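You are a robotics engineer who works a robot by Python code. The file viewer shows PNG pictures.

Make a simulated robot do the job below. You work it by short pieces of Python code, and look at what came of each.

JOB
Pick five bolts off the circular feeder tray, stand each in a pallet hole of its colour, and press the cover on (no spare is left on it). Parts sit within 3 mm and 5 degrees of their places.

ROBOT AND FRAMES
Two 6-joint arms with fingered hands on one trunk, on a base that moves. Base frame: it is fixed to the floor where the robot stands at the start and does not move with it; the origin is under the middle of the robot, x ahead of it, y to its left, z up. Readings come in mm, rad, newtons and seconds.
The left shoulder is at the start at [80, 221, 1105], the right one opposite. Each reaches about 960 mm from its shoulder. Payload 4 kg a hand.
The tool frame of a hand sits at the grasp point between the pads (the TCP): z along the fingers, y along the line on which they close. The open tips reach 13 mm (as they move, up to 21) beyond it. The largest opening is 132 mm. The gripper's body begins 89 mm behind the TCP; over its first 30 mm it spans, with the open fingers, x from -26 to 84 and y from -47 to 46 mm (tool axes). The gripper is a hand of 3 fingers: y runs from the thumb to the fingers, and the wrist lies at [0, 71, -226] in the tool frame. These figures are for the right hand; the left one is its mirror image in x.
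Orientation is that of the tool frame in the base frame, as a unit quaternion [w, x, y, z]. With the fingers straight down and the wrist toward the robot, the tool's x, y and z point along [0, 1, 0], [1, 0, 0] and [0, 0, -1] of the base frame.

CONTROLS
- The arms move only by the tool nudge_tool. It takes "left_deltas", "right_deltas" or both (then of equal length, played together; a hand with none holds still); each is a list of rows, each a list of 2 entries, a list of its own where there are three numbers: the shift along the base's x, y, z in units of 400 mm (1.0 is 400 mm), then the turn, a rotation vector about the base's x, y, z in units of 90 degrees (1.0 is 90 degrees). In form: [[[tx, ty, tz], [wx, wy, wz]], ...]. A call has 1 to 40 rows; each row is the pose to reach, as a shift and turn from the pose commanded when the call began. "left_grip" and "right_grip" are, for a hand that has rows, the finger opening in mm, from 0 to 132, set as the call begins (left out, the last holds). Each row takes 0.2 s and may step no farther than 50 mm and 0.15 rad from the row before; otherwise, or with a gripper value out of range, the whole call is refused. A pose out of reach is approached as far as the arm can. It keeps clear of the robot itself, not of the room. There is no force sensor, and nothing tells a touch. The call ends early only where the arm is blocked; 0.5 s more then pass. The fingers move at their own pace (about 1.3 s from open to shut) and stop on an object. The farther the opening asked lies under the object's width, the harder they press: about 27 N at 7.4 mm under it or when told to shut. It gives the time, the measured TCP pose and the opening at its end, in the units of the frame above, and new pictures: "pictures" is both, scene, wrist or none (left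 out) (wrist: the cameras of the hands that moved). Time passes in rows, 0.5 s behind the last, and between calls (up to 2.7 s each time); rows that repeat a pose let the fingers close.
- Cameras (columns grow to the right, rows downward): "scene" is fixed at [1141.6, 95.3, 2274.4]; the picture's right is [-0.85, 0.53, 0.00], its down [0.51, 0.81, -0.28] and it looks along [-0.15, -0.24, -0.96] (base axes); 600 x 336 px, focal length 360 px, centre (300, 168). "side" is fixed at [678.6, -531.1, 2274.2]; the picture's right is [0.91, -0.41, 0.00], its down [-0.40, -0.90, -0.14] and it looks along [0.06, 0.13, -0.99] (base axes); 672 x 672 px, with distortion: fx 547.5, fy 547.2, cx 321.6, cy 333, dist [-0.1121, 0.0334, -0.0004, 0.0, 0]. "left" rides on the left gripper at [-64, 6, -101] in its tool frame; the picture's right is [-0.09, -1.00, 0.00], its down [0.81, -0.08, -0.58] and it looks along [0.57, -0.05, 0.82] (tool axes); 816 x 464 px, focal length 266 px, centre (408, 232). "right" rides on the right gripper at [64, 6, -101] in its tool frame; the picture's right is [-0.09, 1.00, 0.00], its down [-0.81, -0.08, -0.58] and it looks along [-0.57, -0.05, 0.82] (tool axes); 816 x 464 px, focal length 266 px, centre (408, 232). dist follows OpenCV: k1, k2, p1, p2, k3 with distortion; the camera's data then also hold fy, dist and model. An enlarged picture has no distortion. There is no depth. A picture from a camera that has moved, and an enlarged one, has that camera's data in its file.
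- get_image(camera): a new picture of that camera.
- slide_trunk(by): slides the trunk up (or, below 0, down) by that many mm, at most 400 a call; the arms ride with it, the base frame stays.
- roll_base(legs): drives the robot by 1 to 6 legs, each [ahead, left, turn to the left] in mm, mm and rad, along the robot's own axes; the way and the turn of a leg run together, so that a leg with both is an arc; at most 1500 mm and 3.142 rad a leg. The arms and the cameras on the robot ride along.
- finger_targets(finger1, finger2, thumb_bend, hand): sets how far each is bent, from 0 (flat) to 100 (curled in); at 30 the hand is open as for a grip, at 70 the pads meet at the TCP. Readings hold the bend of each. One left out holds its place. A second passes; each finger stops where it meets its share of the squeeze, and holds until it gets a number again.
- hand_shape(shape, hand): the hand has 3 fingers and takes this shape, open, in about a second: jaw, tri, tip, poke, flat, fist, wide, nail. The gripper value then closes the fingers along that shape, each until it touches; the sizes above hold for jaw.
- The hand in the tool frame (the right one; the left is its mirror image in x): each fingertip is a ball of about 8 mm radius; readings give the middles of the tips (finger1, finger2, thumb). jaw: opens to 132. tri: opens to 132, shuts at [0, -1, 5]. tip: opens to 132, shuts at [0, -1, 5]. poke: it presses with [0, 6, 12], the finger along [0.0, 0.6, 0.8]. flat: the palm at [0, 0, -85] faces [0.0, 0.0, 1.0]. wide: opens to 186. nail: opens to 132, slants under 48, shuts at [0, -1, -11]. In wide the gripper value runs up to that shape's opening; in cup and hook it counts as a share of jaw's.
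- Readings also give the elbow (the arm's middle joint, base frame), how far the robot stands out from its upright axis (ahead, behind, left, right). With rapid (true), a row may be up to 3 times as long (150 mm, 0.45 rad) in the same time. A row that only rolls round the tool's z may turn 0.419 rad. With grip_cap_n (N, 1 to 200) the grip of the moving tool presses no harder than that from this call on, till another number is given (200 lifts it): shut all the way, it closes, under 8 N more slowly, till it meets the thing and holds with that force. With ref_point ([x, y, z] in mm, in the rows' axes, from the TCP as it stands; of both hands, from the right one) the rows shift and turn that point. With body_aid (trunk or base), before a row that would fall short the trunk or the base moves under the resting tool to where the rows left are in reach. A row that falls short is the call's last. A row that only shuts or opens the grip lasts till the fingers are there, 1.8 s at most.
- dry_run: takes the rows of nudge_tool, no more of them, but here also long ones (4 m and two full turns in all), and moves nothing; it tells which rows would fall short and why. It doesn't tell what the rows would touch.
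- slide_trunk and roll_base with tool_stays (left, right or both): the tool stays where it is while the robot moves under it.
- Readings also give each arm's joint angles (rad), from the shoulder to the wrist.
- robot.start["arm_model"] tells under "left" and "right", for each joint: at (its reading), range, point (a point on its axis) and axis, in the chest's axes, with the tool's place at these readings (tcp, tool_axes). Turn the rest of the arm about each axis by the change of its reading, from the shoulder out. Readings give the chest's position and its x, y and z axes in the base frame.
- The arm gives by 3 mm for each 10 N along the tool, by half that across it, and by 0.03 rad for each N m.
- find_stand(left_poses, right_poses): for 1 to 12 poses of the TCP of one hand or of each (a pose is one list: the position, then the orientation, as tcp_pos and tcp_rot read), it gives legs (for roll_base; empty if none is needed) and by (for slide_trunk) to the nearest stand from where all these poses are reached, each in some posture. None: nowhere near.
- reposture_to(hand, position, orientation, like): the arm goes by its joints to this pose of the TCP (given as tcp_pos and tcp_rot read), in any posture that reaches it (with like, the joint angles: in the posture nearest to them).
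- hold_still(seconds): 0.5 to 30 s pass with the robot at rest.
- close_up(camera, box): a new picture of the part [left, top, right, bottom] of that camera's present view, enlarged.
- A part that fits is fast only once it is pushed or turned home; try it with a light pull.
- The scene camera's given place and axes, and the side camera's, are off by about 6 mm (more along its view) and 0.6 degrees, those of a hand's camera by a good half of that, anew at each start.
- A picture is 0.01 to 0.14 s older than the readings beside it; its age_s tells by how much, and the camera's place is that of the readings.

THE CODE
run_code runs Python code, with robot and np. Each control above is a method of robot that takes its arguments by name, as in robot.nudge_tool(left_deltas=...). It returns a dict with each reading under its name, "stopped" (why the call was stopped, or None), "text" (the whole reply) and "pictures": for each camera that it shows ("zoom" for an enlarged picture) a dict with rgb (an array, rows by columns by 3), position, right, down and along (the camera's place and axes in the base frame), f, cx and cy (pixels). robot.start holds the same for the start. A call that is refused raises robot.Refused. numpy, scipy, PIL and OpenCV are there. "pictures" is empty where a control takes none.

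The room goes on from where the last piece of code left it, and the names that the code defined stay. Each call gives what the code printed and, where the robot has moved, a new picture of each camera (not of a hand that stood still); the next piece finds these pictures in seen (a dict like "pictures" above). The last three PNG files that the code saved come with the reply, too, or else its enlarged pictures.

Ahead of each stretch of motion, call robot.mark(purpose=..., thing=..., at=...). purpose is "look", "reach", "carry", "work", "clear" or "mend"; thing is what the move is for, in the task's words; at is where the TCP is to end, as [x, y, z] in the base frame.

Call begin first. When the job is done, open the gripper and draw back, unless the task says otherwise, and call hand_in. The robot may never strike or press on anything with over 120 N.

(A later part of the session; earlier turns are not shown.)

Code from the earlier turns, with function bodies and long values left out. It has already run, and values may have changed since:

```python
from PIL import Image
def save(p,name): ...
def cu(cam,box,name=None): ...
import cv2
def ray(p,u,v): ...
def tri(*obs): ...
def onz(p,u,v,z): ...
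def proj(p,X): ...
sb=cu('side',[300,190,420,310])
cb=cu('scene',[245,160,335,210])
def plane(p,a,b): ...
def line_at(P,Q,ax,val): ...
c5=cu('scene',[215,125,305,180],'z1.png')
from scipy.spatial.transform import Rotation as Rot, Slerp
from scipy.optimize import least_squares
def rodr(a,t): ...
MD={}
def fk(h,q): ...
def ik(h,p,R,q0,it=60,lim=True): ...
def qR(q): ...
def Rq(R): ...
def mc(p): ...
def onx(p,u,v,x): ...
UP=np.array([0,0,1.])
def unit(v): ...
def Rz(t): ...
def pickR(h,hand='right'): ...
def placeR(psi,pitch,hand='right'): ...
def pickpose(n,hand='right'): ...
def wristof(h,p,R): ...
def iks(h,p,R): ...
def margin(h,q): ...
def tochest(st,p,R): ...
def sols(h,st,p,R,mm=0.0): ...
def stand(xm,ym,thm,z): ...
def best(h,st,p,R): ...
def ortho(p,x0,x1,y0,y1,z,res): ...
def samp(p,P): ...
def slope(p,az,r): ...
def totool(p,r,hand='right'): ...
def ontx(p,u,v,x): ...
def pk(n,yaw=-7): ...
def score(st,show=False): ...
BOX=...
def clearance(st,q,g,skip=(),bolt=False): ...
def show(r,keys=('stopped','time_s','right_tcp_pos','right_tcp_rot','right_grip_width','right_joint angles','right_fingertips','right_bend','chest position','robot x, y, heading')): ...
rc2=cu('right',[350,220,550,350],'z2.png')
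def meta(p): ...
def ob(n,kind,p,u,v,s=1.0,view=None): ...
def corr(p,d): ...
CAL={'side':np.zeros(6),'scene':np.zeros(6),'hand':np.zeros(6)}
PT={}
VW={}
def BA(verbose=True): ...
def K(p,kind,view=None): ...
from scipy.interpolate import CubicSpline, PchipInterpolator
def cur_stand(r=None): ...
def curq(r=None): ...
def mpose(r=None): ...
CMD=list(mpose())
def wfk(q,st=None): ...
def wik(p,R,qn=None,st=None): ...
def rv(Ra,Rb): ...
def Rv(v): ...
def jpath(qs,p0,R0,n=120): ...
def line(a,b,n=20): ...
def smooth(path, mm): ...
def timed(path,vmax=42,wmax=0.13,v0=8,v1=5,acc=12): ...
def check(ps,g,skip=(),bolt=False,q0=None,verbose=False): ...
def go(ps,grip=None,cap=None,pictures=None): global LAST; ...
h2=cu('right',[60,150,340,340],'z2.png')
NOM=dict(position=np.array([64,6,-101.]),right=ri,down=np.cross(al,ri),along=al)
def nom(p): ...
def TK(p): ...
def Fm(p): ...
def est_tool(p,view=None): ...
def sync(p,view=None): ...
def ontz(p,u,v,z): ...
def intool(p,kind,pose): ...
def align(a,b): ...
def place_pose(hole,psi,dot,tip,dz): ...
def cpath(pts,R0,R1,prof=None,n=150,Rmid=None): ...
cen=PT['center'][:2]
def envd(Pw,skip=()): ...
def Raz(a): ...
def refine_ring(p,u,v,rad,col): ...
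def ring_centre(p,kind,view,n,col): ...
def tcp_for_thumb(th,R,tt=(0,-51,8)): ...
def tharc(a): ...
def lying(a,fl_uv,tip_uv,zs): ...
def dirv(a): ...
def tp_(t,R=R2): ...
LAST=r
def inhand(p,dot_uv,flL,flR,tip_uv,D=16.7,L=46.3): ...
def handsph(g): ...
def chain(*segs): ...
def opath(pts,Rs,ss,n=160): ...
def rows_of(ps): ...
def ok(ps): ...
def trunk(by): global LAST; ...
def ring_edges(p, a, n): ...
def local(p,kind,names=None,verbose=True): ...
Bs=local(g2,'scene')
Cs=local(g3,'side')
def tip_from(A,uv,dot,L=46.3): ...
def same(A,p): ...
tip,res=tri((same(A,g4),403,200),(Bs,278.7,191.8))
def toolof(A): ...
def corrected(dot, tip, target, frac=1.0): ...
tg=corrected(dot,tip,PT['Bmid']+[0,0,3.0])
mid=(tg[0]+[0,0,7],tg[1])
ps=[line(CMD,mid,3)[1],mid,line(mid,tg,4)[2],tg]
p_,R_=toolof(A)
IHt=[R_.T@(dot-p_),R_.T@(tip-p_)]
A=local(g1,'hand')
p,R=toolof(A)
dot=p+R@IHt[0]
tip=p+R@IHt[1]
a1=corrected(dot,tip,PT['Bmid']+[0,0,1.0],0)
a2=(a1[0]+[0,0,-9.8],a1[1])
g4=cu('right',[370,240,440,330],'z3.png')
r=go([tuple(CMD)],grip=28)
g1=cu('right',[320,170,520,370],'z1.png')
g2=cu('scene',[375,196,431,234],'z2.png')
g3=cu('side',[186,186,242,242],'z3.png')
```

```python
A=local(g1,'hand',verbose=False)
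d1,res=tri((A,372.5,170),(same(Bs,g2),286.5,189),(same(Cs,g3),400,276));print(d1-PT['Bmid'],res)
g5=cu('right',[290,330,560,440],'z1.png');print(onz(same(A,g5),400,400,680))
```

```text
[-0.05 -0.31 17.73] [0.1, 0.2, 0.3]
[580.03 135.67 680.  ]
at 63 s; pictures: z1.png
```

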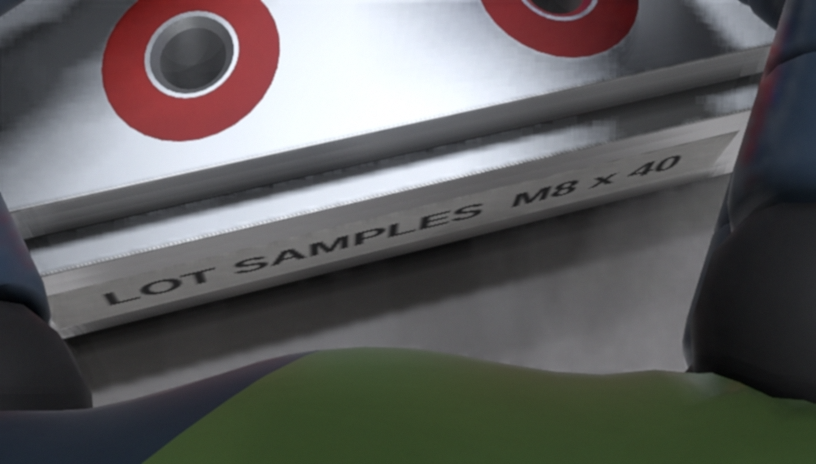

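```python
st=np.array(cur_stand())
for dz in(0,80,150,220):
    row=[]
    for az in(54,44,34,24,14,4,-6,-20):
        q=wik(np.array([805,-220,978.]),Raz(az),st=tuple(st+[0,0,0,dz]));row.append('%d:%s'%(az,'--' if q is None else '%.2f(%.2f)'%(margin('right',q),q[3])))
    print(dz,' '.join(row))
sw=cu('side',[315,205,465,355]);cw=cu('scene',[215,120,335,200])
a=K(sw,'side')|{'rgb':sw['rgb']};b=K(cw,'scene')|{'rgb':cw['rgb']}
im=ortho(a,780,1130,-440,-90,959,0.35).copy()
for x in range(800,1130,50):cv2.line(im,(int((x-780)/.35),0),(int((x-780)/.35),12),(255,255,0),1);cv2.putText(im,str(x),(int((x-780)/.35),24),0,.45,(255,255,0))
for y in range(-400,-90,50):cv2.line(im,(0,int((-90-y)/.35)),(12,int((-90-y)/.35)),(255,255,0),1);cv2.putText(im,str(y),(14,int((-90-y)/.35)),0,.45,(255,255,0))
Image.fromarray(im).save('z1.png')
im=np.clip(ortho(b,780,1130,-440,-90,959,0.35)*1.7,0,255).astype(np.uint8);Image.fromarray(im).save('z2.png')
print('chute',tri((K(c5,'scene'),293,77),(K(h2,'hand','v1'),22,252),(K(rc2,'hand','v0'),412,340)),tri((K(c5,'scene'),413,11),(K(h2,'hand','v1'),139,82),(K(rc2,'hand','v0'),347,294)))
```

```text
0 54:-0.66(-2.33) 44:-0.57(-2.26) 34:-0.48(-2.23) 24:-0.38(-2.22) 14:-0.29(-2.23) 4:-0.20(-2.26) -6:-0.10(-2.30) -20:0.02(-2.38)
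80 54:-0.50(-2.55) 44:-0.42(-2.46) 34:-0.34(-2.40) 24:-0.24(-2.37) 14:-0.15(-2.35) 4:-0.05(-2.36) -6:0.05(-2.38) -20:0.19(-2.43)
150 54:-0.34(-2.66) 44:-0.27(-2.57) 34:-0.19(-2.50) 24:-0.10(-2.46) 14:-0.01(-2.43) 4:0.09(-2.42) -6:0.19(-2.42) -20:0.34(-2.46)
220 54:-0.15(-2.73) 44:-0.09(-2.64) 34:-0.02(-2.57) 24:0.06(-2.52) 14:0.15(-2.48) 4:0.24(-2.45) -6:0.35(-2.44) -20:0.40(-2.46)
chute (array([1012.36, -395.04, 1005.51]), [0.9, 1.4, 0.8]) (array([ 926.42, -395.32, 1005.19]), [0.5, 1.1, 1.3])
at 63 s; pictures: z1.png, z2.png
```

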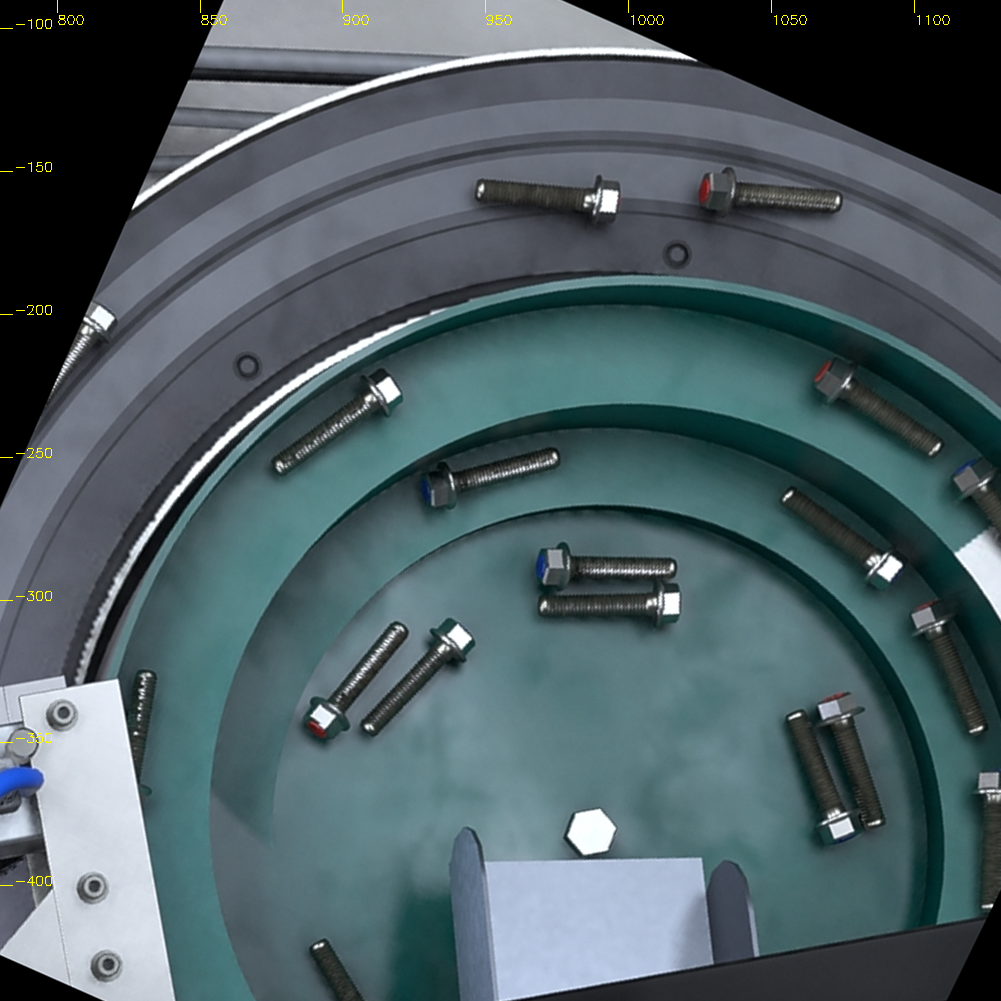

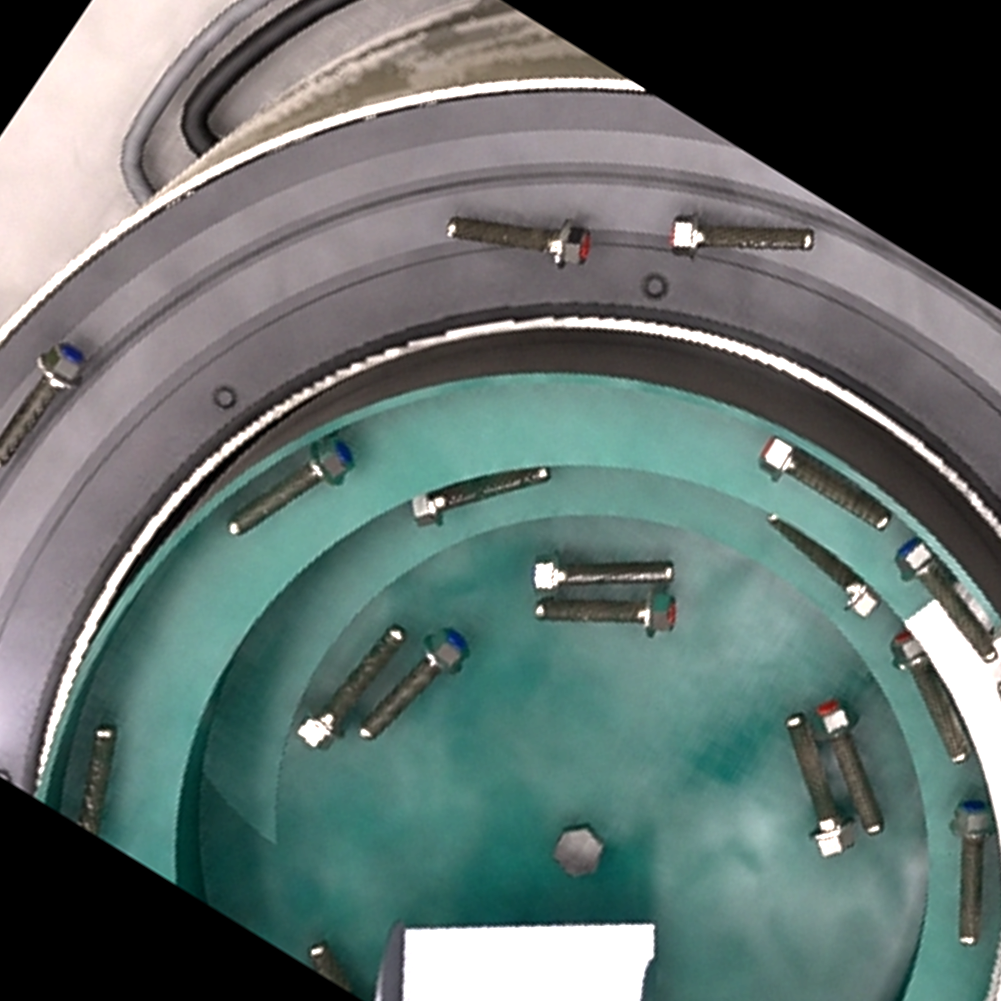

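```python
a=K(sb,'side');b=K(cb,'scene')
for n,u,v in[('red1 head',(484,166),(297,203)),('red1 tip',(581,135),(220,243)),('red2 head',(426,203),(338,167)),('red2 tip',(322,234),(416,134))]:
    X=tri((a,*u),(b,*v))[0];PT[n]=X;print(n,X,np.linalg.norm(X[:2]-cen))
BOX['chute']=(848,938,-800,-540,1000,1100)
RED2=PT['red2 head'];Rg=Raz(0)
hov=(np.array([973.,-383+249,1040]),Rg);print(wik(*hov))
up=(CMD[0]+[-6,0,55],CMD[1])
for prof in([0,.35,.62,.92,1],[0,0,.15,1,1]),([0,.45,.92,1],[0,0,1,1]):
    path=cpath([CMD[0],up[0],[672,105,930],[790,-10,1075],[915,-105,1105],hov[0]+[-12,4,28],hov[0]],CMD[1],Rg,prof)
    ps=timed(path,vmax=45,wmax=0.14);check(ps,64,verbose=True)
```

```text
red1 head [1018.77 -164.7   989.52] 220.98753642785212
red1 tip [1065.74 -168.31  985.75] 229.761995415349
red2 head [ 988.49 -169.95  989.16] 212.9632693251252
red2 tip [ 941.15 -163.59  986.3 ] 223.32036324616217
[ 0.86  0.79  1.32 -2.38  1.96 -1.19]
0 [-0.49 -0.04  1.1   1.24  0.74  0.58] [651. 140. 749.]
1 [-0.5  -0.08  1.23  1.34  0.73  0.45] [648. 140. 774.]
2 [-0.5  -0.14  1.4   1.48  0.71  0.28] [647. 138. 810.]
3 [-0.49 -0.19  1.59  1.63  0.69  0.08] [651. 131. 853.]
4 [-0.45 -0.24  1.75  1.77  0.67 -0.11] [660. 119. 894.]
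5 [-0.39 -0.29  1.9   1.92  0.64 -0.31] [673. 104. 932.]
6 [-0.3  -0.32  2.03  2.11  0.6  -0.52] [690.  85. 968.]
7 [-0.19 -0.34  2.15  2.37  0.59 -0.79] [ 711.   64. 1000.]
8 [-0.05 -0.33  2.27  2.7   0.64 -1.1 ] [ 735.   40. 1028.]
9 [ 0.11 -0.29  2.35  3.01  0.77 -1.35] [ 761.   16. 1053.]
10 [ 0.27 -0.21  2.41  3.23  0.96 -1.49] [ 790.  -10. 1075.]
11 [ 0.4  -0.08  2.43  3.38  1.23 -1.5 ] [ 813.  -30. 1089.]
12 [ 0.49  0.05  2.41  3.47  1.45 -1.43] [ 828.  -42. 1098.]
13 [ 0.56  0.18  2.36  3.55  1.64 -1.35] [ 842.  -53. 1103.]
14 [ 0.62  0.3   2.29  3.64  1.78 -1.27] [ 855.  -63. 1107.]
15 [ 0.67  0.41  2.19  3.72  1.89 -1.19] [ 867.  -73. 1110.]
16 [ 0.72  0.5   2.07  3.8   1.98 -1.11] [ 881.  -82. 1111.]
17 [ 0.75  0.59  1.92  3.87  2.03 -1.05] [ 895.  -92. 1110.]
18 [ 0.79  0.68  1.75  3.93  2.07 -1.01] [ 912. -103. 1106.]
19 [ 0.83  0.77  1.52  3.96  2.07 -1.04] [ 939. -119. 1092.]
20 [ 0.85  0.79  1.4   3.93  2.01 -1.12] [ 960. -130. 1069.]
21 [ 0.86  0.79  1.34  3.91  1.97 -1.17] [ 969. -133. 1050.]
22 [ 0.86  0.79  1.32  3.91  1.96 -1.19] [ 973. -134. 1040.]
rows 23 joint margin (np.float64(-1.093), 19) max joint step 0.33 end q [ 0.86  0.79  1.32  3.91  1.96 -1.19] {'table': (33, 'row', 0, 'sph', 49), 'cover': (19, 'row', 0, 'sph', 17), 'pallet': (21, 'row', 0, 'sph', 27), 'grey': (51, 'row', 4, 'sph', 28), 'wall': (21, 'row', 22, 'sph', 18), 'ring': (47, 'row', 22, 'sph', 27), 'track': (36, 'row', 22, 'sph', 18)}
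0 [-0.49 -0.04  1.1   1.25  0.74  0.58] [651. 140. 750.]
1 [-0.5  -0.08  1.24  1.35  0.73  0.45] [648. 140. 775.]
2 [-0.5  -0.14  1.42  1.49  0.71  0.26] [647. 138. 813.]
3 [-0.48 -0.2   1.6   1.64  0.69  0.06] [651. 130. 857.]
4 [-0.44 -0.25  1.77  1.79  0.67 -0.14] [661. 118. 899.]
5 [-0.38 -0.29  1.92  1.95  0.63 -0.34] [675. 101. 938.]
6 [-0.29 -0.32  2.05  2.14  0.6  -0.56] [694.  82. 974.]
7 [-0.17 -0.35  2.16  2.37  0.57 -0.81] [ 716.   59. 1006.]
8 [-0.02 -0.33  2.28  2.75  0.64 -1.15] [ 741.   35. 1034.]
9 [ 0.12 -0.26  2.38  3.06  0.87 -1.34] [ 762.   15. 1054.]
10 [ 0.24 -0.16  2.43  3.23  1.12 -1.39] [ 779.   -0. 1067.]
11 [ 0.35 -0.03  2.44  3.35  1.36 -1.37] [ 795.  -14. 1078.]
12 [ 0.45  0.1   2.41  3.47  1.58 -1.31] [ 810.  -27. 1088.]
13 [ 0.53  0.24  2.34  3.57  1.76 -1.23] [ 826.  -40. 1096.]
14 [ 0.61  0.36  2.24  3.68  1.89 -1.14] [ 842.  -53. 1103.]
15 [ 0.67  0.47  2.12  3.78  1.99 -1.07] [ 859.  -66. 1108.]
16 [ 0.73  0.58  1.96  3.87  2.05 -1.01] [ 878.  -81. 1111.]
17 [ 0.78  0.68  1.77  3.94  2.08 -0.98] [ 903.  -97. 1109.]
18 [ 0.83  0.77  1.53  3.96  2.07 -1.03] [ 937. -118. 1094.]
19 [ 0.85  0.79  1.41  3.93  2.02 -1.12] [ 959. -129. 1070.]
20 [ 0.86  0.79  1.34  3.91  1.98 -1.17] [ 969. -133. 1050.]
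21 [ 0.86  0.79  1.32  3.91  1.96 -1.19] [ 973. -134. 1040.]
rows 22 joint margin (np.float64(-1.096), 18) max joint step 0.38 end q [ 0.86  0.79  1.32  3.91  1.96 -1.19] {'table': (33, 'row', 0, 'sph', 49), 'cover': (19, 'row', 0, 'sph', 17), 'pallet': (21, 'row', 0, 'sph', 27), 'grey': (53, 'row', 4, 'sph', 28), 'wall': (21, 'row', 21, 'sph', 18), 'ring': (47, 'row', 21, 'sph', 27), 'track': (36, 'row', 21, 'sph', 18)}
at 63 s; pictures: none, as the robot has not moved
```

```python
def wikn(p,R,st=None):
    st=st or cur_stand();q=[q for q in iks('right',*tochest(st,p,R)) if q[4]<0 and abs(q[0])<2][0];return ik('right',*tochest(st,p,R),q,lim=False)[0]
qh=wikn(*hov);print(qh)
qpre=wikn(hov[0]+[-22,8,45],Rv(-0.15*np.array([0,1.,0]))@Rg);print(qpre)
qu=wik(CMD[0]+[-6,0,70],CMD[1],curq());print(qu)
for mids in ([[-0.28,0.0,1.85,1.25,0.3,0.65],[0.35,0.38,2.0,0.95,-0.85,1.45]],):
    path=smooth(jpath([curq(),qu]+mids+[qpre,qh],*CMD),25)
    ps=timed(path,vmax=45,wmax=0.14);check(ps,64,verbose=True);print(robot.dry_run(right_deltas=rows_of(ps))['text'])
```

```text
[ 0.86  0.79  1.32  0.76 -1.95  1.95]
[ 0.84  0.71  1.6   0.77 -1.99  2.  ]
[-0.5  -0.13  1.38  1.46  0.71  0.3 ]
0 [-0.5  -0.05  1.1   1.27  0.76  0.54] [649. 132. 747.]
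1 [-0.51 -0.1   1.25  1.4   0.74  0.38] [646. 128. 772.]
2 [-0.5  -0.13  1.38  1.46  0.71  0.3 ] [648. 141. 807.]
3 [-0.48 -0.13  1.48  1.46  0.66  0.31] [656. 162. 846.]
4 [-0.45 -0.12  1.56  1.44  0.6   0.34] [665. 181. 886.]
5 [-0.42 -0.1   1.63  1.41  0.55  0.39] [675. 198. 926.]
6 [-0.39 -0.08  1.69  1.37  0.49  0.45] [686. 213. 967.]
7 [-0.36 -0.05  1.75  1.33  0.43  0.52] [ 698.  224. 1009.]
8 [-0.32 -0.03  1.8   1.28  0.36  0.59] [ 710.  233. 1051.]
9 [-0.27  0.    1.86  1.24  0.29  0.67] [ 723.  238. 1094.]
10 [-0.22  0.04  1.9   1.19  0.2   0.76] [ 737.  241. 1137.]
11 [-0.16  0.08  1.95  1.14  0.1   0.85] [ 754.  241. 1178.]
12 [-0.08  0.13  1.99  1.13 -0.03  0.92] [ 775.  239. 1218.]
13 [ 0.03  0.19  2.02  1.06 -0.22  1.07] [ 803.  233. 1252.]
14 [ 0.16  0.27  2.02  1.01 -0.46  1.23] [ 842.  220. 1268.]
15 [ 0.27  0.33  2.01  0.97 -0.68  1.36] [ 875.  202. 1262.]
16 [ 0.36  0.38  2.    0.95 -0.86  1.46] [ 900.  180. 1246.]
17 [ 0.43  0.43  1.98  0.92 -1.03  1.55] [ 919.  154. 1227.]
18 [ 0.5   0.46  1.96  0.9  -1.18  1.63] [ 933.  125. 1207.]
19 [ 0.55  0.5   1.94  0.88 -1.32  1.7 ] [ 944.   92. 1187.]
20 [ 0.61  0.53  1.91  0.86 -1.46  1.77] [ 950.   57. 1168.]
21 [ 0.66  0.56  1.88  0.84 -1.58  1.83] [ 954.   21. 1150.]
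22 [ 0.71  0.59  1.85  0.82 -1.7   1.88] [ 954.  -16. 1134.]
23 [ 0.75  0.62  1.8   0.81 -1.8   1.93] [ 953.  -52. 1119.]
24 [ 0.8   0.66  1.74  0.79 -1.9   1.97] [ 950.  -87. 1106.]
25 [ 0.83  0.7   1.64  0.78 -1.98  2.  ] [ 950. -119. 1090.]
26 [ 0.86  0.74  1.5   0.77 -2.    1.99] [ 958. -135. 1070.]
27 [ 0.86  0.77  1.38  0.76 -1.97  1.96] [ 968. -135. 1050.]
28 [ 0.86  0.79  1.32  0.76 -1.95  1.95] [ 973. -134. 1040.]
rows 29 joint margin (np.float64(0.009), 26) max joint step 0.25 end q [ 0.86  0.79  1.32  0.76 -1.95  1.95] {'table': (30, 'row', 0, 'sph', 49), 'grey': (54, 'row', 1, 'sph', 28), 'cover': (17, 'row', 0, 'sph', 17), 'pallet': (20, 'row', 0, 'sph', 27), 'wall': (21, 'row', 28, 'sph', 18), 'ring': (47, 'row', 28, 'sph', 27), 'track': (36, 'row', 28, 'sph', 18)}
every row is in reach
right fingertips at the last pose, as now bent (base frame): [[984.0, -156.0, 1052.0], [960.0, -156.0, 1052.0], [972.0, -111.0, 1053.0]]
at 63 s; pictures: scene, side
```

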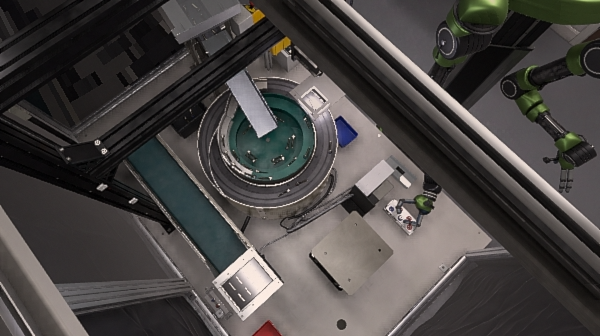

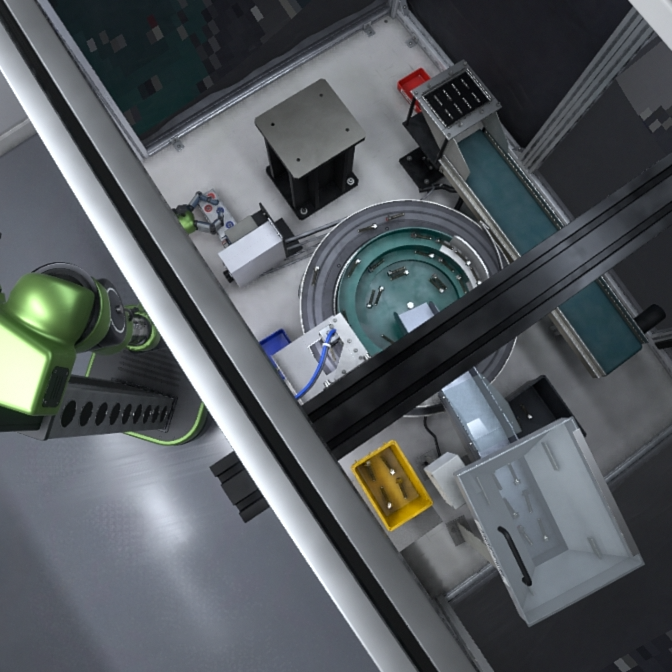

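```python
def plen(ps): P=np.array([p for p,R in ps]);return np.linalg.norm(np.diff(P,axis=0),axis=1).sum()
def optpath(q0,qa,qb,q1,nm,g,init,skip=(),minclear=45,extra=None):
    # joint-space waypoints that keep the TCP's way and turn short, clear of the cell and of the trunk
    from scipy.optimize import minimize
    st=cur_stand()
    def build(x):
        qs=np.array([q0]+qa+list(x.reshape(-1,6))+qb+[q1]);d=np.r_[0,np.cumsum(np.linalg.norm(np.diff(qs,axis=0)*[2,2,2,1,1,1],axis=1))];d/=d[-1]
        return CubicSpline(d,qs,bc_type='natural')(np.linspace(0,1,36)),qs
    rg=MD['right']['rg']
    def res(x):
        Q,qs=build(x);ps=[wfk(q,st) for q in Q];P=np.array([p for p,R in ps]);Rs=Rot.from_matrix([R for p,R in ps])
        dP=np.diff(P,axis=0);dR=(Rs[1:]*Rs[:-1].inv()).as_rotvec()
        cl=np.array([min(v[0] for v in clearance(st,q,g,skip).values()) for q in Q]);need=np.minimum(minclear,np.minimum(cl[0]+12*np.arange(36)-2,cl[-1]+6*np.arange(36)[::-1]-2))
        return np.r_[dP.ravel()/30,dR.ravel()/0.13,np.diff(dP,axis=0).ravel()/12,np.diff(Q,axis=0).ravel()/0.35,np.maximum(need-cl,0)/4,np.maximum(-0.22-Q[:,1],0)*40,np.maximum(Q-rg[:,1]+0.03,0).ravel()*80,np.maximum(rg[:,0]+0.03-Q,0).ravel()*80]
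    s=least_squares(res,np.ravel(init),diff_step=1e-3,max_nfev=12);return list(build(s.x)[1])
import time;t0=time.time()
qu=wik(CMD[0]+[-3,0,45],CMD[1],curq())
qpre=wikn(hov[0]+[-14,4,30],Rv(-0.12*np.array([0,1.,0]))@Rg)
qs=optpath(curq(),[qu],[qpre],qh,3,64,[[-0.3,-0.12,1.75,1.45,0.5,0.3],[0.2,0.15,1.87,1.15,-0.1,0.9],[0.62,0.5,1.85,0.88,-1.25,1.6]]);print(time.time()-t0,np.array(qs))
ps=timed(smooth(jpath(qs,*CMD),20),vmax=46,wmax=0.14);check(ps,64,verbose=True);print(plen(ps));ok(ps)
```

```text
15.969400405883789 [[-0.49 -0.01  1.02  1.2   0.76  0.64]
 [-0.5  -0.09  1.26  1.37  0.72  0.42]
 [-0.22 -0.21  1.77  1.28  0.25  0.42]
 [ 0.33 -0.14  2.15  0.92 -0.65  1.07]
 [ 0.78  0.36  2.02  0.87 -1.63  1.8 ]
 [ 0.85  0.72  1.53  0.77 -1.98  1.98]
 [ 0.86  0.79  1.32  0.76 -1.95  1.95]]
0 [-0.49 -0.04  1.1   1.26  0.75  0.57] [651. 139. 749.]
1 [-0.49 -0.09  1.24  1.35  0.72  0.45] [650. 139. 775.]
2 [-0.46 -0.13  1.39  1.39  0.64  0.37] [659. 146. 811.]
3 [-0.39 -0.16  1.52  1.38  0.53  0.35] [674. 154. 853.]
4 [-0.32 -0.19  1.64  1.34  0.42  0.37] [691. 158. 896.]
5 [-0.24 -0.2   1.74  1.28  0.29  0.42] [709. 158. 938.]
6 [-0.15 -0.22  1.84  1.2   0.14  0.5 ] [726. 153. 980.]
7 [-0.04 -0.23  1.95  1.19 -0.04  0.54] [ 746.  143. 1020.]
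8 [ 0.11 -0.22  2.06  1.03 -0.28  0.77] [ 771.  125. 1054.]
9 [ 0.28 -0.17  2.14  0.94 -0.57  1.  ] [ 803.  100. 1070.]
10 [ 0.41 -0.09  2.17  0.9  -0.8   1.19] [ 830.   75. 1074.]
11 [ 0.52 -0.01  2.18  0.89 -1.    1.35] [ 852.   50. 1077.]
12 [ 0.61  0.08  2.16  0.89 -1.19  1.49] [ 871.   24. 1078.]
13 [ 0.69  0.18  2.13  0.89 -1.36  1.62] [ 887.   -4. 1079.]
14 [ 0.75  0.28  2.07  0.88 -1.52  1.73] [ 902.  -32. 1080.]
15 [ 0.79  0.38  2.    0.87 -1.66  1.82] [ 914.  -60. 1081.]
16 [ 0.82  0.48  1.91  0.85 -1.78  1.89] [ 926.  -84. 1082.]
17 [ 0.84  0.58  1.8   0.81 -1.88  1.94] [ 938. -106. 1082.]
18 [ 0.85  0.67  1.65  0.78 -1.95  1.97] [ 950. -122. 1078.]
19 [ 0.85  0.73  1.5   0.77 -1.98  1.98] [ 961. -131. 1067.]
20 [ 0.86  0.77  1.38  0.76 -1.97  1.96] [ 969. -133. 1050.]
21 [ 0.86  0.79  1.32  0.76 -1.95  1.95] [ 973. -134. 1040.]
rows 22 joint margin (np.float64(0.031), 19) max joint step 0.28 end q [ 0.86  0.79  1.32  0.76 -1.95  1.95] {'table': (33, 'row', 0, 'sph', 49), 'cover': (19, 'row', 0, 'sph', 17), 'pallet': (21, 'row', 0, 'sph', 27), 'ped': (44, 'row', 8, 'sph', 27), 'wall': (21, 'row', 21, 'sph', 18), 'ring': (47, 'row', 21, 'sph', 27), 'track': (36, 'row', 21, 'sph', 18)}
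698.8927905657602
every row is in reach
at 63 s; pictures: scene, side
```

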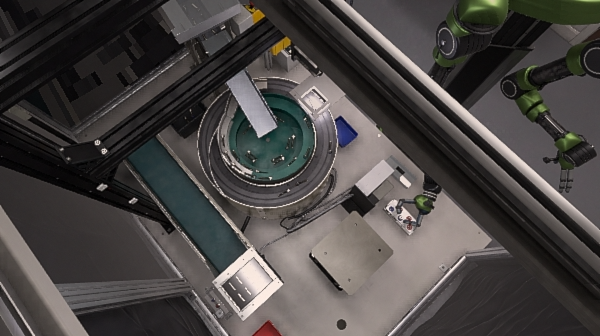

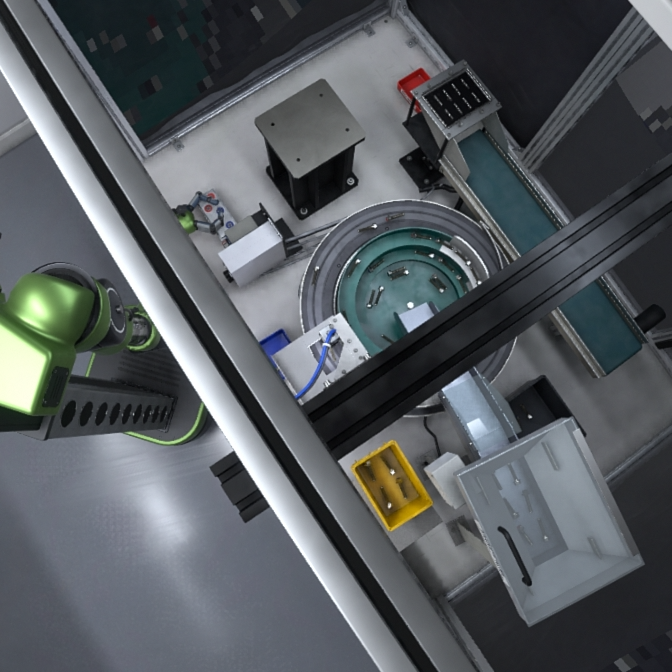

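```python
robot.mark(purpose='reach',thing='red bolt on the feeder tray',at=[973,-134,996])
r=go(ps,grip=64);print(r['right_fingertips'],r['right_bend']);r6_=LAST
g1=cu('right',[300,100,620,300],'z1.png')
```

```text
t 65.1 stopped None tcp [ 742.4  144.  1012.4] err [-230.6  278.   -27.6] rot err [ 20.64 -87.9    2.68] grip 63.9 q [-0.05 -0.23  1.94  1.35 -0.01  0.38] chest [146.5, -141.0, 1362.8]
[[11.4, 40.2, 0.1], [-12.1, 39.2, -0.8], [0.0, -40.5, -0.5]] [52.0, 52.0, 48.0]
at 65 s; pictures: scene, right, side, z1.png
```

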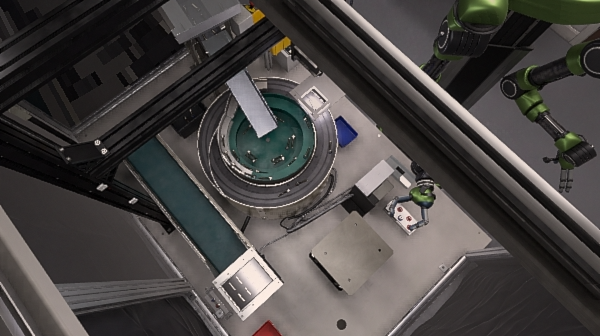

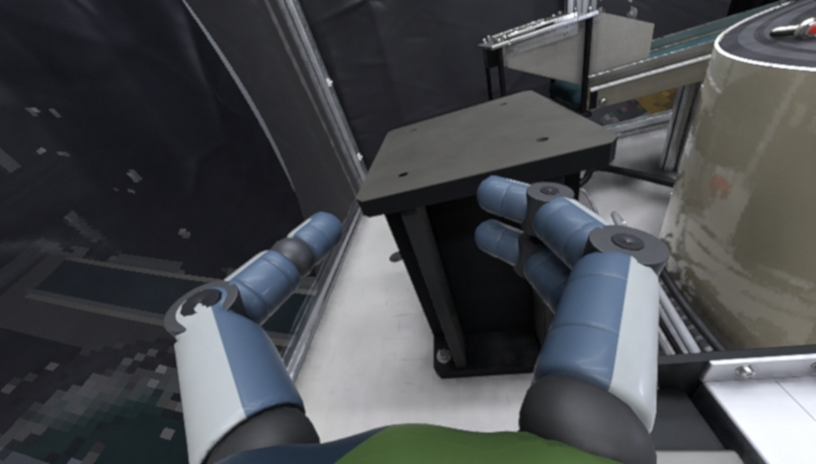

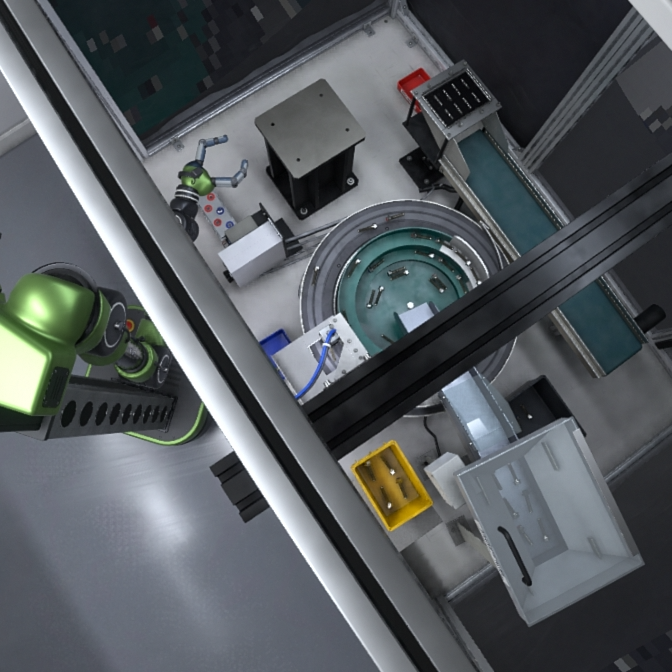

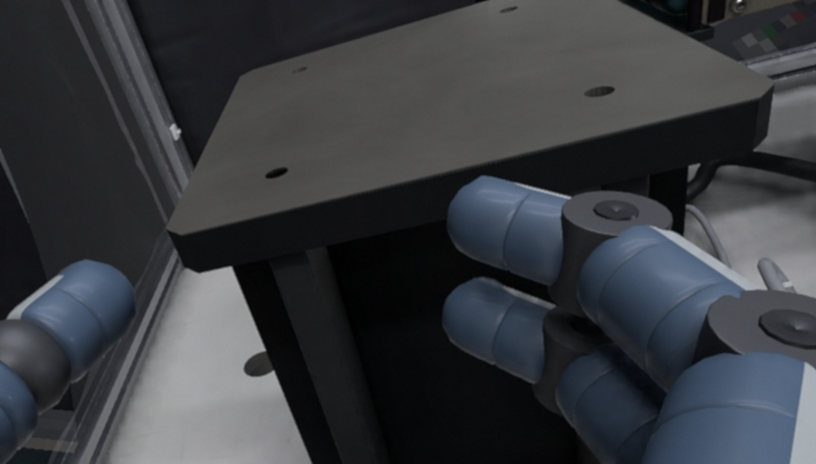

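```python
print(r['text'][:700]);p,R=mpose();print(ps[7][0]-p,np.degrees(rv(ps[7][1],R)),est_tool(g1)[0],np.degrees(rv(est_tool(g1)[1],R)))
print(robot.dry_run(right_deltas=[[[0,0,0],[0,0,0]]])['text'])
print([p+R@np.array(t) for t in r['right_fingertips']])
```

```text
time_s: 65.1
left_tcp_pos: [-8.0, 347.6, 820.1]
left_tcp_rot: [-0.109, 0.326, 0.913, 0.222]
left_grip_width: 131.8
left_shape: jaw
left_bend: [30.0, 30.0, 30.0]
left_fingertips: [[-11.9, 74.5, 4.7], [11.6, 74.5, 5.7], [0.1, -75.2, 3.4]]
left_joint angles: [0.579, -0.403, 0.0, 2.197, -0.489, -1.897, -0.588]
left_elbow: [14.4, -50.5, 1002.8]
right_tcp_pos: [742.4, 144.0, 1012.4]
right_tcp_rot: [-0.162, 0.705, 0.021, 0.69]
right_grip_width: 63.9
right_shape: nail
right_bend: [52.0, 52.0, 48.0]
right_fingertips: [[11.4, 40.2, 0.1], [-12.1, 39.2, -0.8], [0.0, -40.5, -0.5]]
right_joint angles: [-0.054, -0.23, 0.0, 1.936, 1.347, -0.01, 0.375]
right_elbow: [338.3, -257.1, 988.5]
right hand out of re
[ 3.18 -1.14  8.  ] [ 0.39 -0.17  0.45] [ 742.83  143.99 1012.1 ] [-0.09  0.    0.06]
every row is in reach
right fingertips at the last pose, as now bent (base frame): [[752.0, 104.0, 1017.0], [751.0, 109.0, 993.0], [730.0, 183.0, 1021.0]]
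[array([ 753.21,  103.76, 1015.55]), array([750.99, 109.03, 992.72]), array([ 731.66,  182.21, 1020.48])]
at 65 s; pictures: scene, side
```

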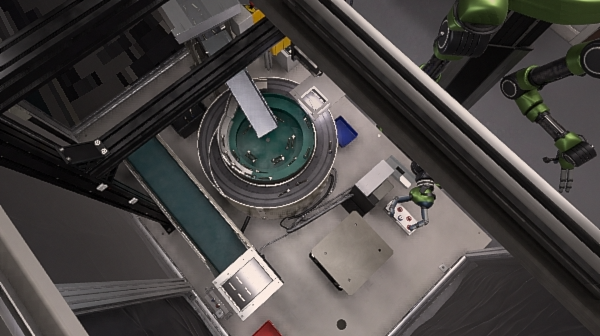

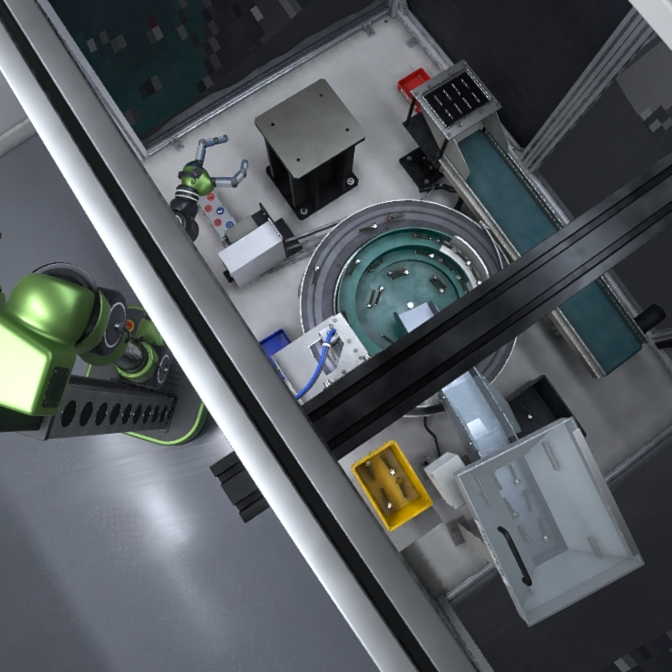

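```python
print(r['text'][680:1100])
CMD[0],CMD[1]=(est_tool(g1)[0]+mpose()[0])/2,mpose()[1]
def go(ps,grip=None,cap=None,pictures=None):
    global LAST
    kw={}
    if grip is not None:kw['right_grip']=float(grip)
    if cap is not None:kw['grip_cap_n']=cap
    if pictures:kw['pictures']=pictures
    r=robot.nudge_tool(right_deltas=rows_of(ps),**kw);LAST=r
    CMD[0],CMD[1]=ps[-1][0].copy(),ps[-1][1].copy();p,R=mpose()
    print('t',r['time_s'],'stopped',r['stopped'],'tcp',p,'err',(p-CMD[0]).round(1),'rot err',np.degrees(rv(R,CMD[1])).round(2),'grip',r['right_grip_width'],'q',curq(),'chest z',r['chest position'][2])
    r['short']=bool(r['stopped']) or 'out of re' in r['text'] or np.linalg.norm(p-CMD[0])>8
    if r['short']:print('SHORT',[l for l in r['text'].split('\n') if 'reach' in l or 'block' in l]);CMD[0],CMD[1]=p,R
    return r
q0=curq();qs2=[q0,[0.10,-0.19,2.05,1.27,-0.28,0.53],[0.38,-0.08,2.16,1.03,-0.73,1.03],qs[4],qpre,qh]
ps=timed(smooth(jpath(qs2,*CMD),20),vmax=44,wmax=0.14,v0=12);check(ps,64,verbose=True)
if ok(ps):
    r=go(ps);r6_=LAST
    g1=cu('right',[300,100,620,300],'z1.png')
```

```text
right hand out of reach, approached as far as the arm can: row 8 (row 8: the arm can't take that pose from this posture; short by 9.0 mm and 0.017 rad)
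right joints allow a turn about the tool's z of: [0.0, 0.0]
trunk travel left (down, up): [-615.0, 225.0]
robot x, y, heading: [145.6, -140.9, 0.882]
stands out: [635.0, 290.0, 448.0, 329.0]
chest position: [146.5, -141.0, 1362.8]
chest axes: [[0.6332, 0.7739, -0.0009
0 [-0.02 -0.22  1.96  1.34 -0.07  0.4 ] [ 749.  145. 1028.]
1 [ 0.04 -0.2   2.    1.31 -0.18  0.46] [ 759.  144. 1055.]
2 [ 0.15 -0.18  2.07  1.24 -0.35  0.59] [ 776.  137. 1089.]
3 [ 0.29 -0.12  2.14  1.11 -0.58  0.85] [ 806.  115. 1107.]
4 [ 0.41 -0.06  2.16  1.01 -0.77  1.08] [ 832.   90. 1105.]
5 [ 0.5   0.    2.17  0.96 -0.94  1.26] [ 853.   67. 1101.]
6 [ 0.58  0.07  2.16  0.93 -1.1   1.41] [ 870.   42. 1096.]
7 [ 0.65  0.14  2.14  0.91 -1.26  1.54] [ 883.   16. 1090.]
8 [ 0.71  0.22  2.11  0.9  -1.4   1.65] [ 895.  -11. 1086.]
9 [ 0.76  0.3   2.06  0.89 -1.54  1.75] [ 905.  -37. 1082.]
10 [ 0.79  0.39  1.99  0.87 -1.67  1.83] [ 915.  -63. 1080.]
11 [ 0.82  0.48  1.91  0.84 -1.78  1.9 ] [ 926.  -87. 1080.]
12 [ 0.84  0.58  1.8   0.81 -1.88  1.95] [ 937. -107. 1080.]
13 [ 0.85  0.67  1.65  0.78 -1.95  1.98] [ 950. -123. 1078.]
14 [ 0.85  0.73  1.5   0.77 -1.98  1.98] [ 961. -131. 1067.]
15 [ 0.86  0.77  1.38  0.76 -1.97  1.96] [ 970. -134. 1050.]
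16 [ 0.86  0.79  1.32  0.76 -1.95  1.95] [ 973. -134. 1040.]
rows 17 joint margin (np.float64(0.031), 14) max joint step 0.26 end q [ 0.86  0.79  1.32  0.76 -1.95  1.95] {'ped': (47, 'row', 0, 'sph', 27), 'wall': (21, 'row', 16, 'sph', 18), 'track': (35, 'row', 16, 'sph', 18), 'ring': (47, 'row', 16, 'sph', 27)}
every row is in reach
t 69.3 stopped None tcp [ 974.4 -134.9 1038.6] err [ 1.3 -0.4 -1.4] rot err [ 0.   -0.11 -0.11] grip 63.9 q [ 0.86  0.78  1.33  0.77 -1.96  1.95] chest z 1363.6
at 69 s; pictures: scene, right, side, z1.png
```

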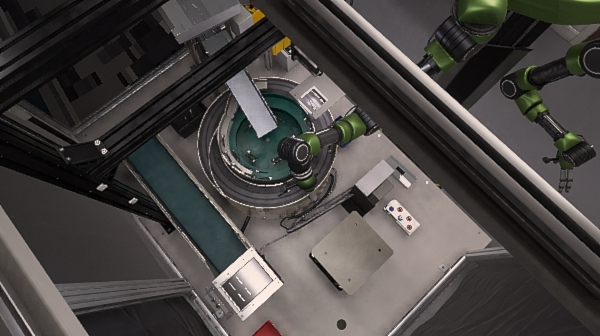

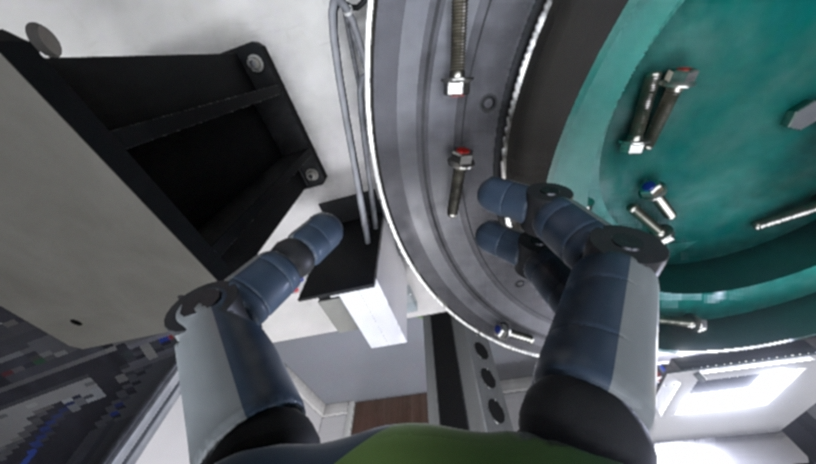

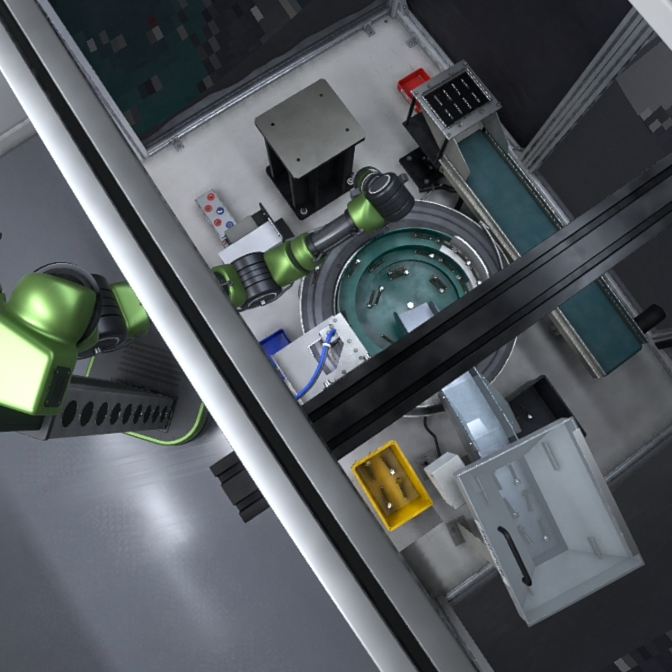

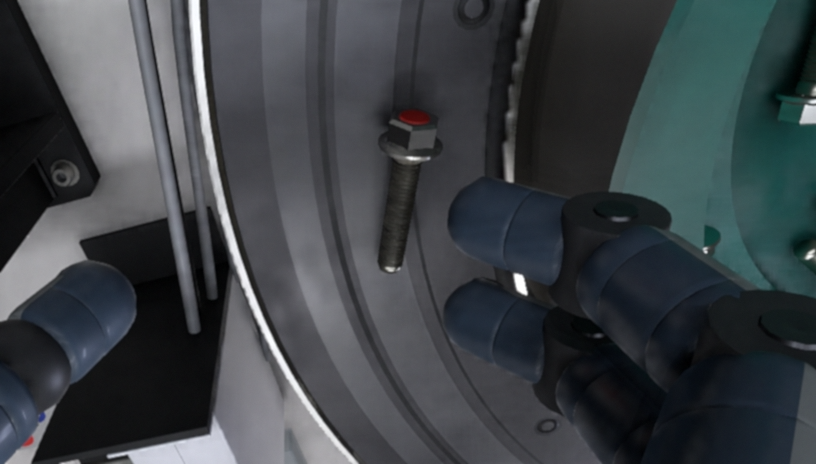

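```python
g2=cu('right',[420,0,740,200],'z1.png')
ob('screw2','hand',g1,473.5,8.5,1.2,'v6');ob('screw','hand',g1,547,426,1.2,'v6')
ob('r2dot','hand',g1,414,118,1.5,'v6');ob('r2dot','scene',cb,338,167,1.0);ob('r2dot','side',sb,426,203,2)
BA(False);print(CAL,VW['v6'],PT['r2dot'],PT['screw2'],PT['screw'])
A=K(g1,'hand','v6');hd,h=lying(A,(410,148),(391,263),PT['screw2'][2]-.3)
def onr(p,u,v,r):
    o,d=ray(p,u,v);e=o[:2]-cen;a=d[:2]@d[:2];b=e@d[:2];c=e@e-r*r;s=np.sqrt(b*b-a*c);t=[x for x in((-b-s)/a,(-b+s)/a) if x>0][0];return o+t*d
for r_ in(179,181):print('wall top',[onr(A,*p,r_) for p in[(617,170),(645,85),(678,2)]])
print('wall foot/white',[np.linalg.norm(onz(A,*p,981)[:2]-cen).round(1) for p in[(487,130),(506,130),(516,130),(530,130),(214,130),(203,130)]])
print(est_tool(g1,'v6')[0],CMD[0])
print('PIP',ontx(TK(seen['right']),626,240,23),'DIP',ontx(TK(g1),616,210,21.5),'th',ontx(TK(seen['right']),202,303,11))
```

```text
{'side': array([ 2.77, -0.39, -3.38,  1.95, -0.22, -2.75]), 'scene': array([-0.08,  2.54, -8.17,  0.13,  3.85, -7.4 ]), 'hand': array([-0.39, -0.77, -6.54,  4.39,  3.48,  0.19])} [ 1.06 -0.05 -0.28  0.1   0.92  0.26] [ 988.38 -168.54  988.19] [1011.47 -183.6   980.67] [ 863.65 -222.63  980.06]
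flange [ 980.79 -167.41  988.87] tip [ 943.48 -163.2   984.47] len 37.8 heading -6.4 head top [ 988.04 -168.23  988.87]
wall top [array([ 985.96, -203.87, 1024.71]), array([1003.36, -204.96, 1025.88]), array([1017.52, -207.12, 1026.36])]
wall top [array([ 987.68, -201.91, 1028.44]), array([1004.47, -203.07, 1029.36]), array([1018.21, -205.21, 1029.74])]
wall foot/white [np.float64(193.4), np.float64(188.3), np.float64(185.6), np.float64(181.8), np.float64(267.0), np.float64(269.9)]
[ 973.41 -134.11 1039.31] [ 973.1  -134.45 1040.  ]
PIP [ 23.    57.98 -51.42] DIP [ 21.5   53.18 -18.95] th [ 11.   -61.19 -52.19]
at 69 s; pictures: z1.png
```

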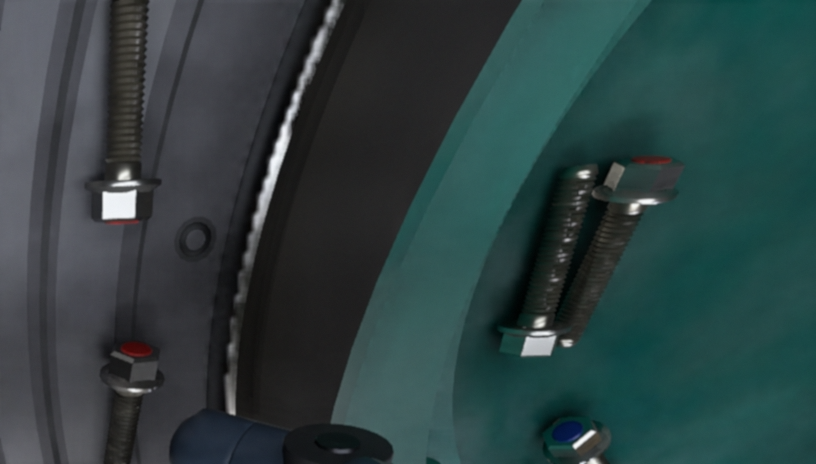

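```python
CMD[0]=(est_tool(g1,'v6')[0]+CMD[0])/2
robot.mark(purpose='reach',thing='red bolt on the feeder tray',at=[973,-135,979])
Rg=Raz(-3);c0=np.array([973.0,-133.0,995.6]);c1=c0+[1.5,36,0];c2=c0+[0,-1.5,0]
ps=[tuple(CMD)]+timed(line(CMD,(c0,Rg)),vmax=16,v0=6,v1=3,acc=5)+timed(line((c0,Rg),(c1,Rg)),vmax=7,v0=3,v1=2,acc=2.5)+timed(line((c1,Rg),(c2,Rg)),vmax=16,v0=6,v1=5,acc=8)
check(ps,92)
r=go(ps[1:],grip=92);print(r['right_fingertips'])
g1=cu('right',[300,100,620,300],'z1.png')
```

```text
rows 17 joint margin (np.float64(0.05), 0) max joint step 0.03 end q [ 0.86  0.72  1.3   0.73 -1.86  1.93] {'ring': (2, 'row', 5, 'sph', 27), 'wall': (5, 'row', 16, 'sph', 23), 'track': (10, 'row', 16, 'sph', 18), 'floor': (32, 'row', 16, 'sph', 18), 'drum': (43, 'row', 16, 'sph', 27)}
t 73.0 stopped None tcp [ 970.6 -132.9  997. ] err [-2.4  1.6  1.4] rot err [-0.34  0.01  0.02] grip 91.4 q [ 0.86  0.72  1.32  0.73 -1.87  1.93] chest z 1363.6
[[12.1, 52.9, 6.5], [-12.1, 53.7, 3.7], [0.2, -55.5, 3.7]]
at 73 s; pictures: scene, right, side, z1.png
```

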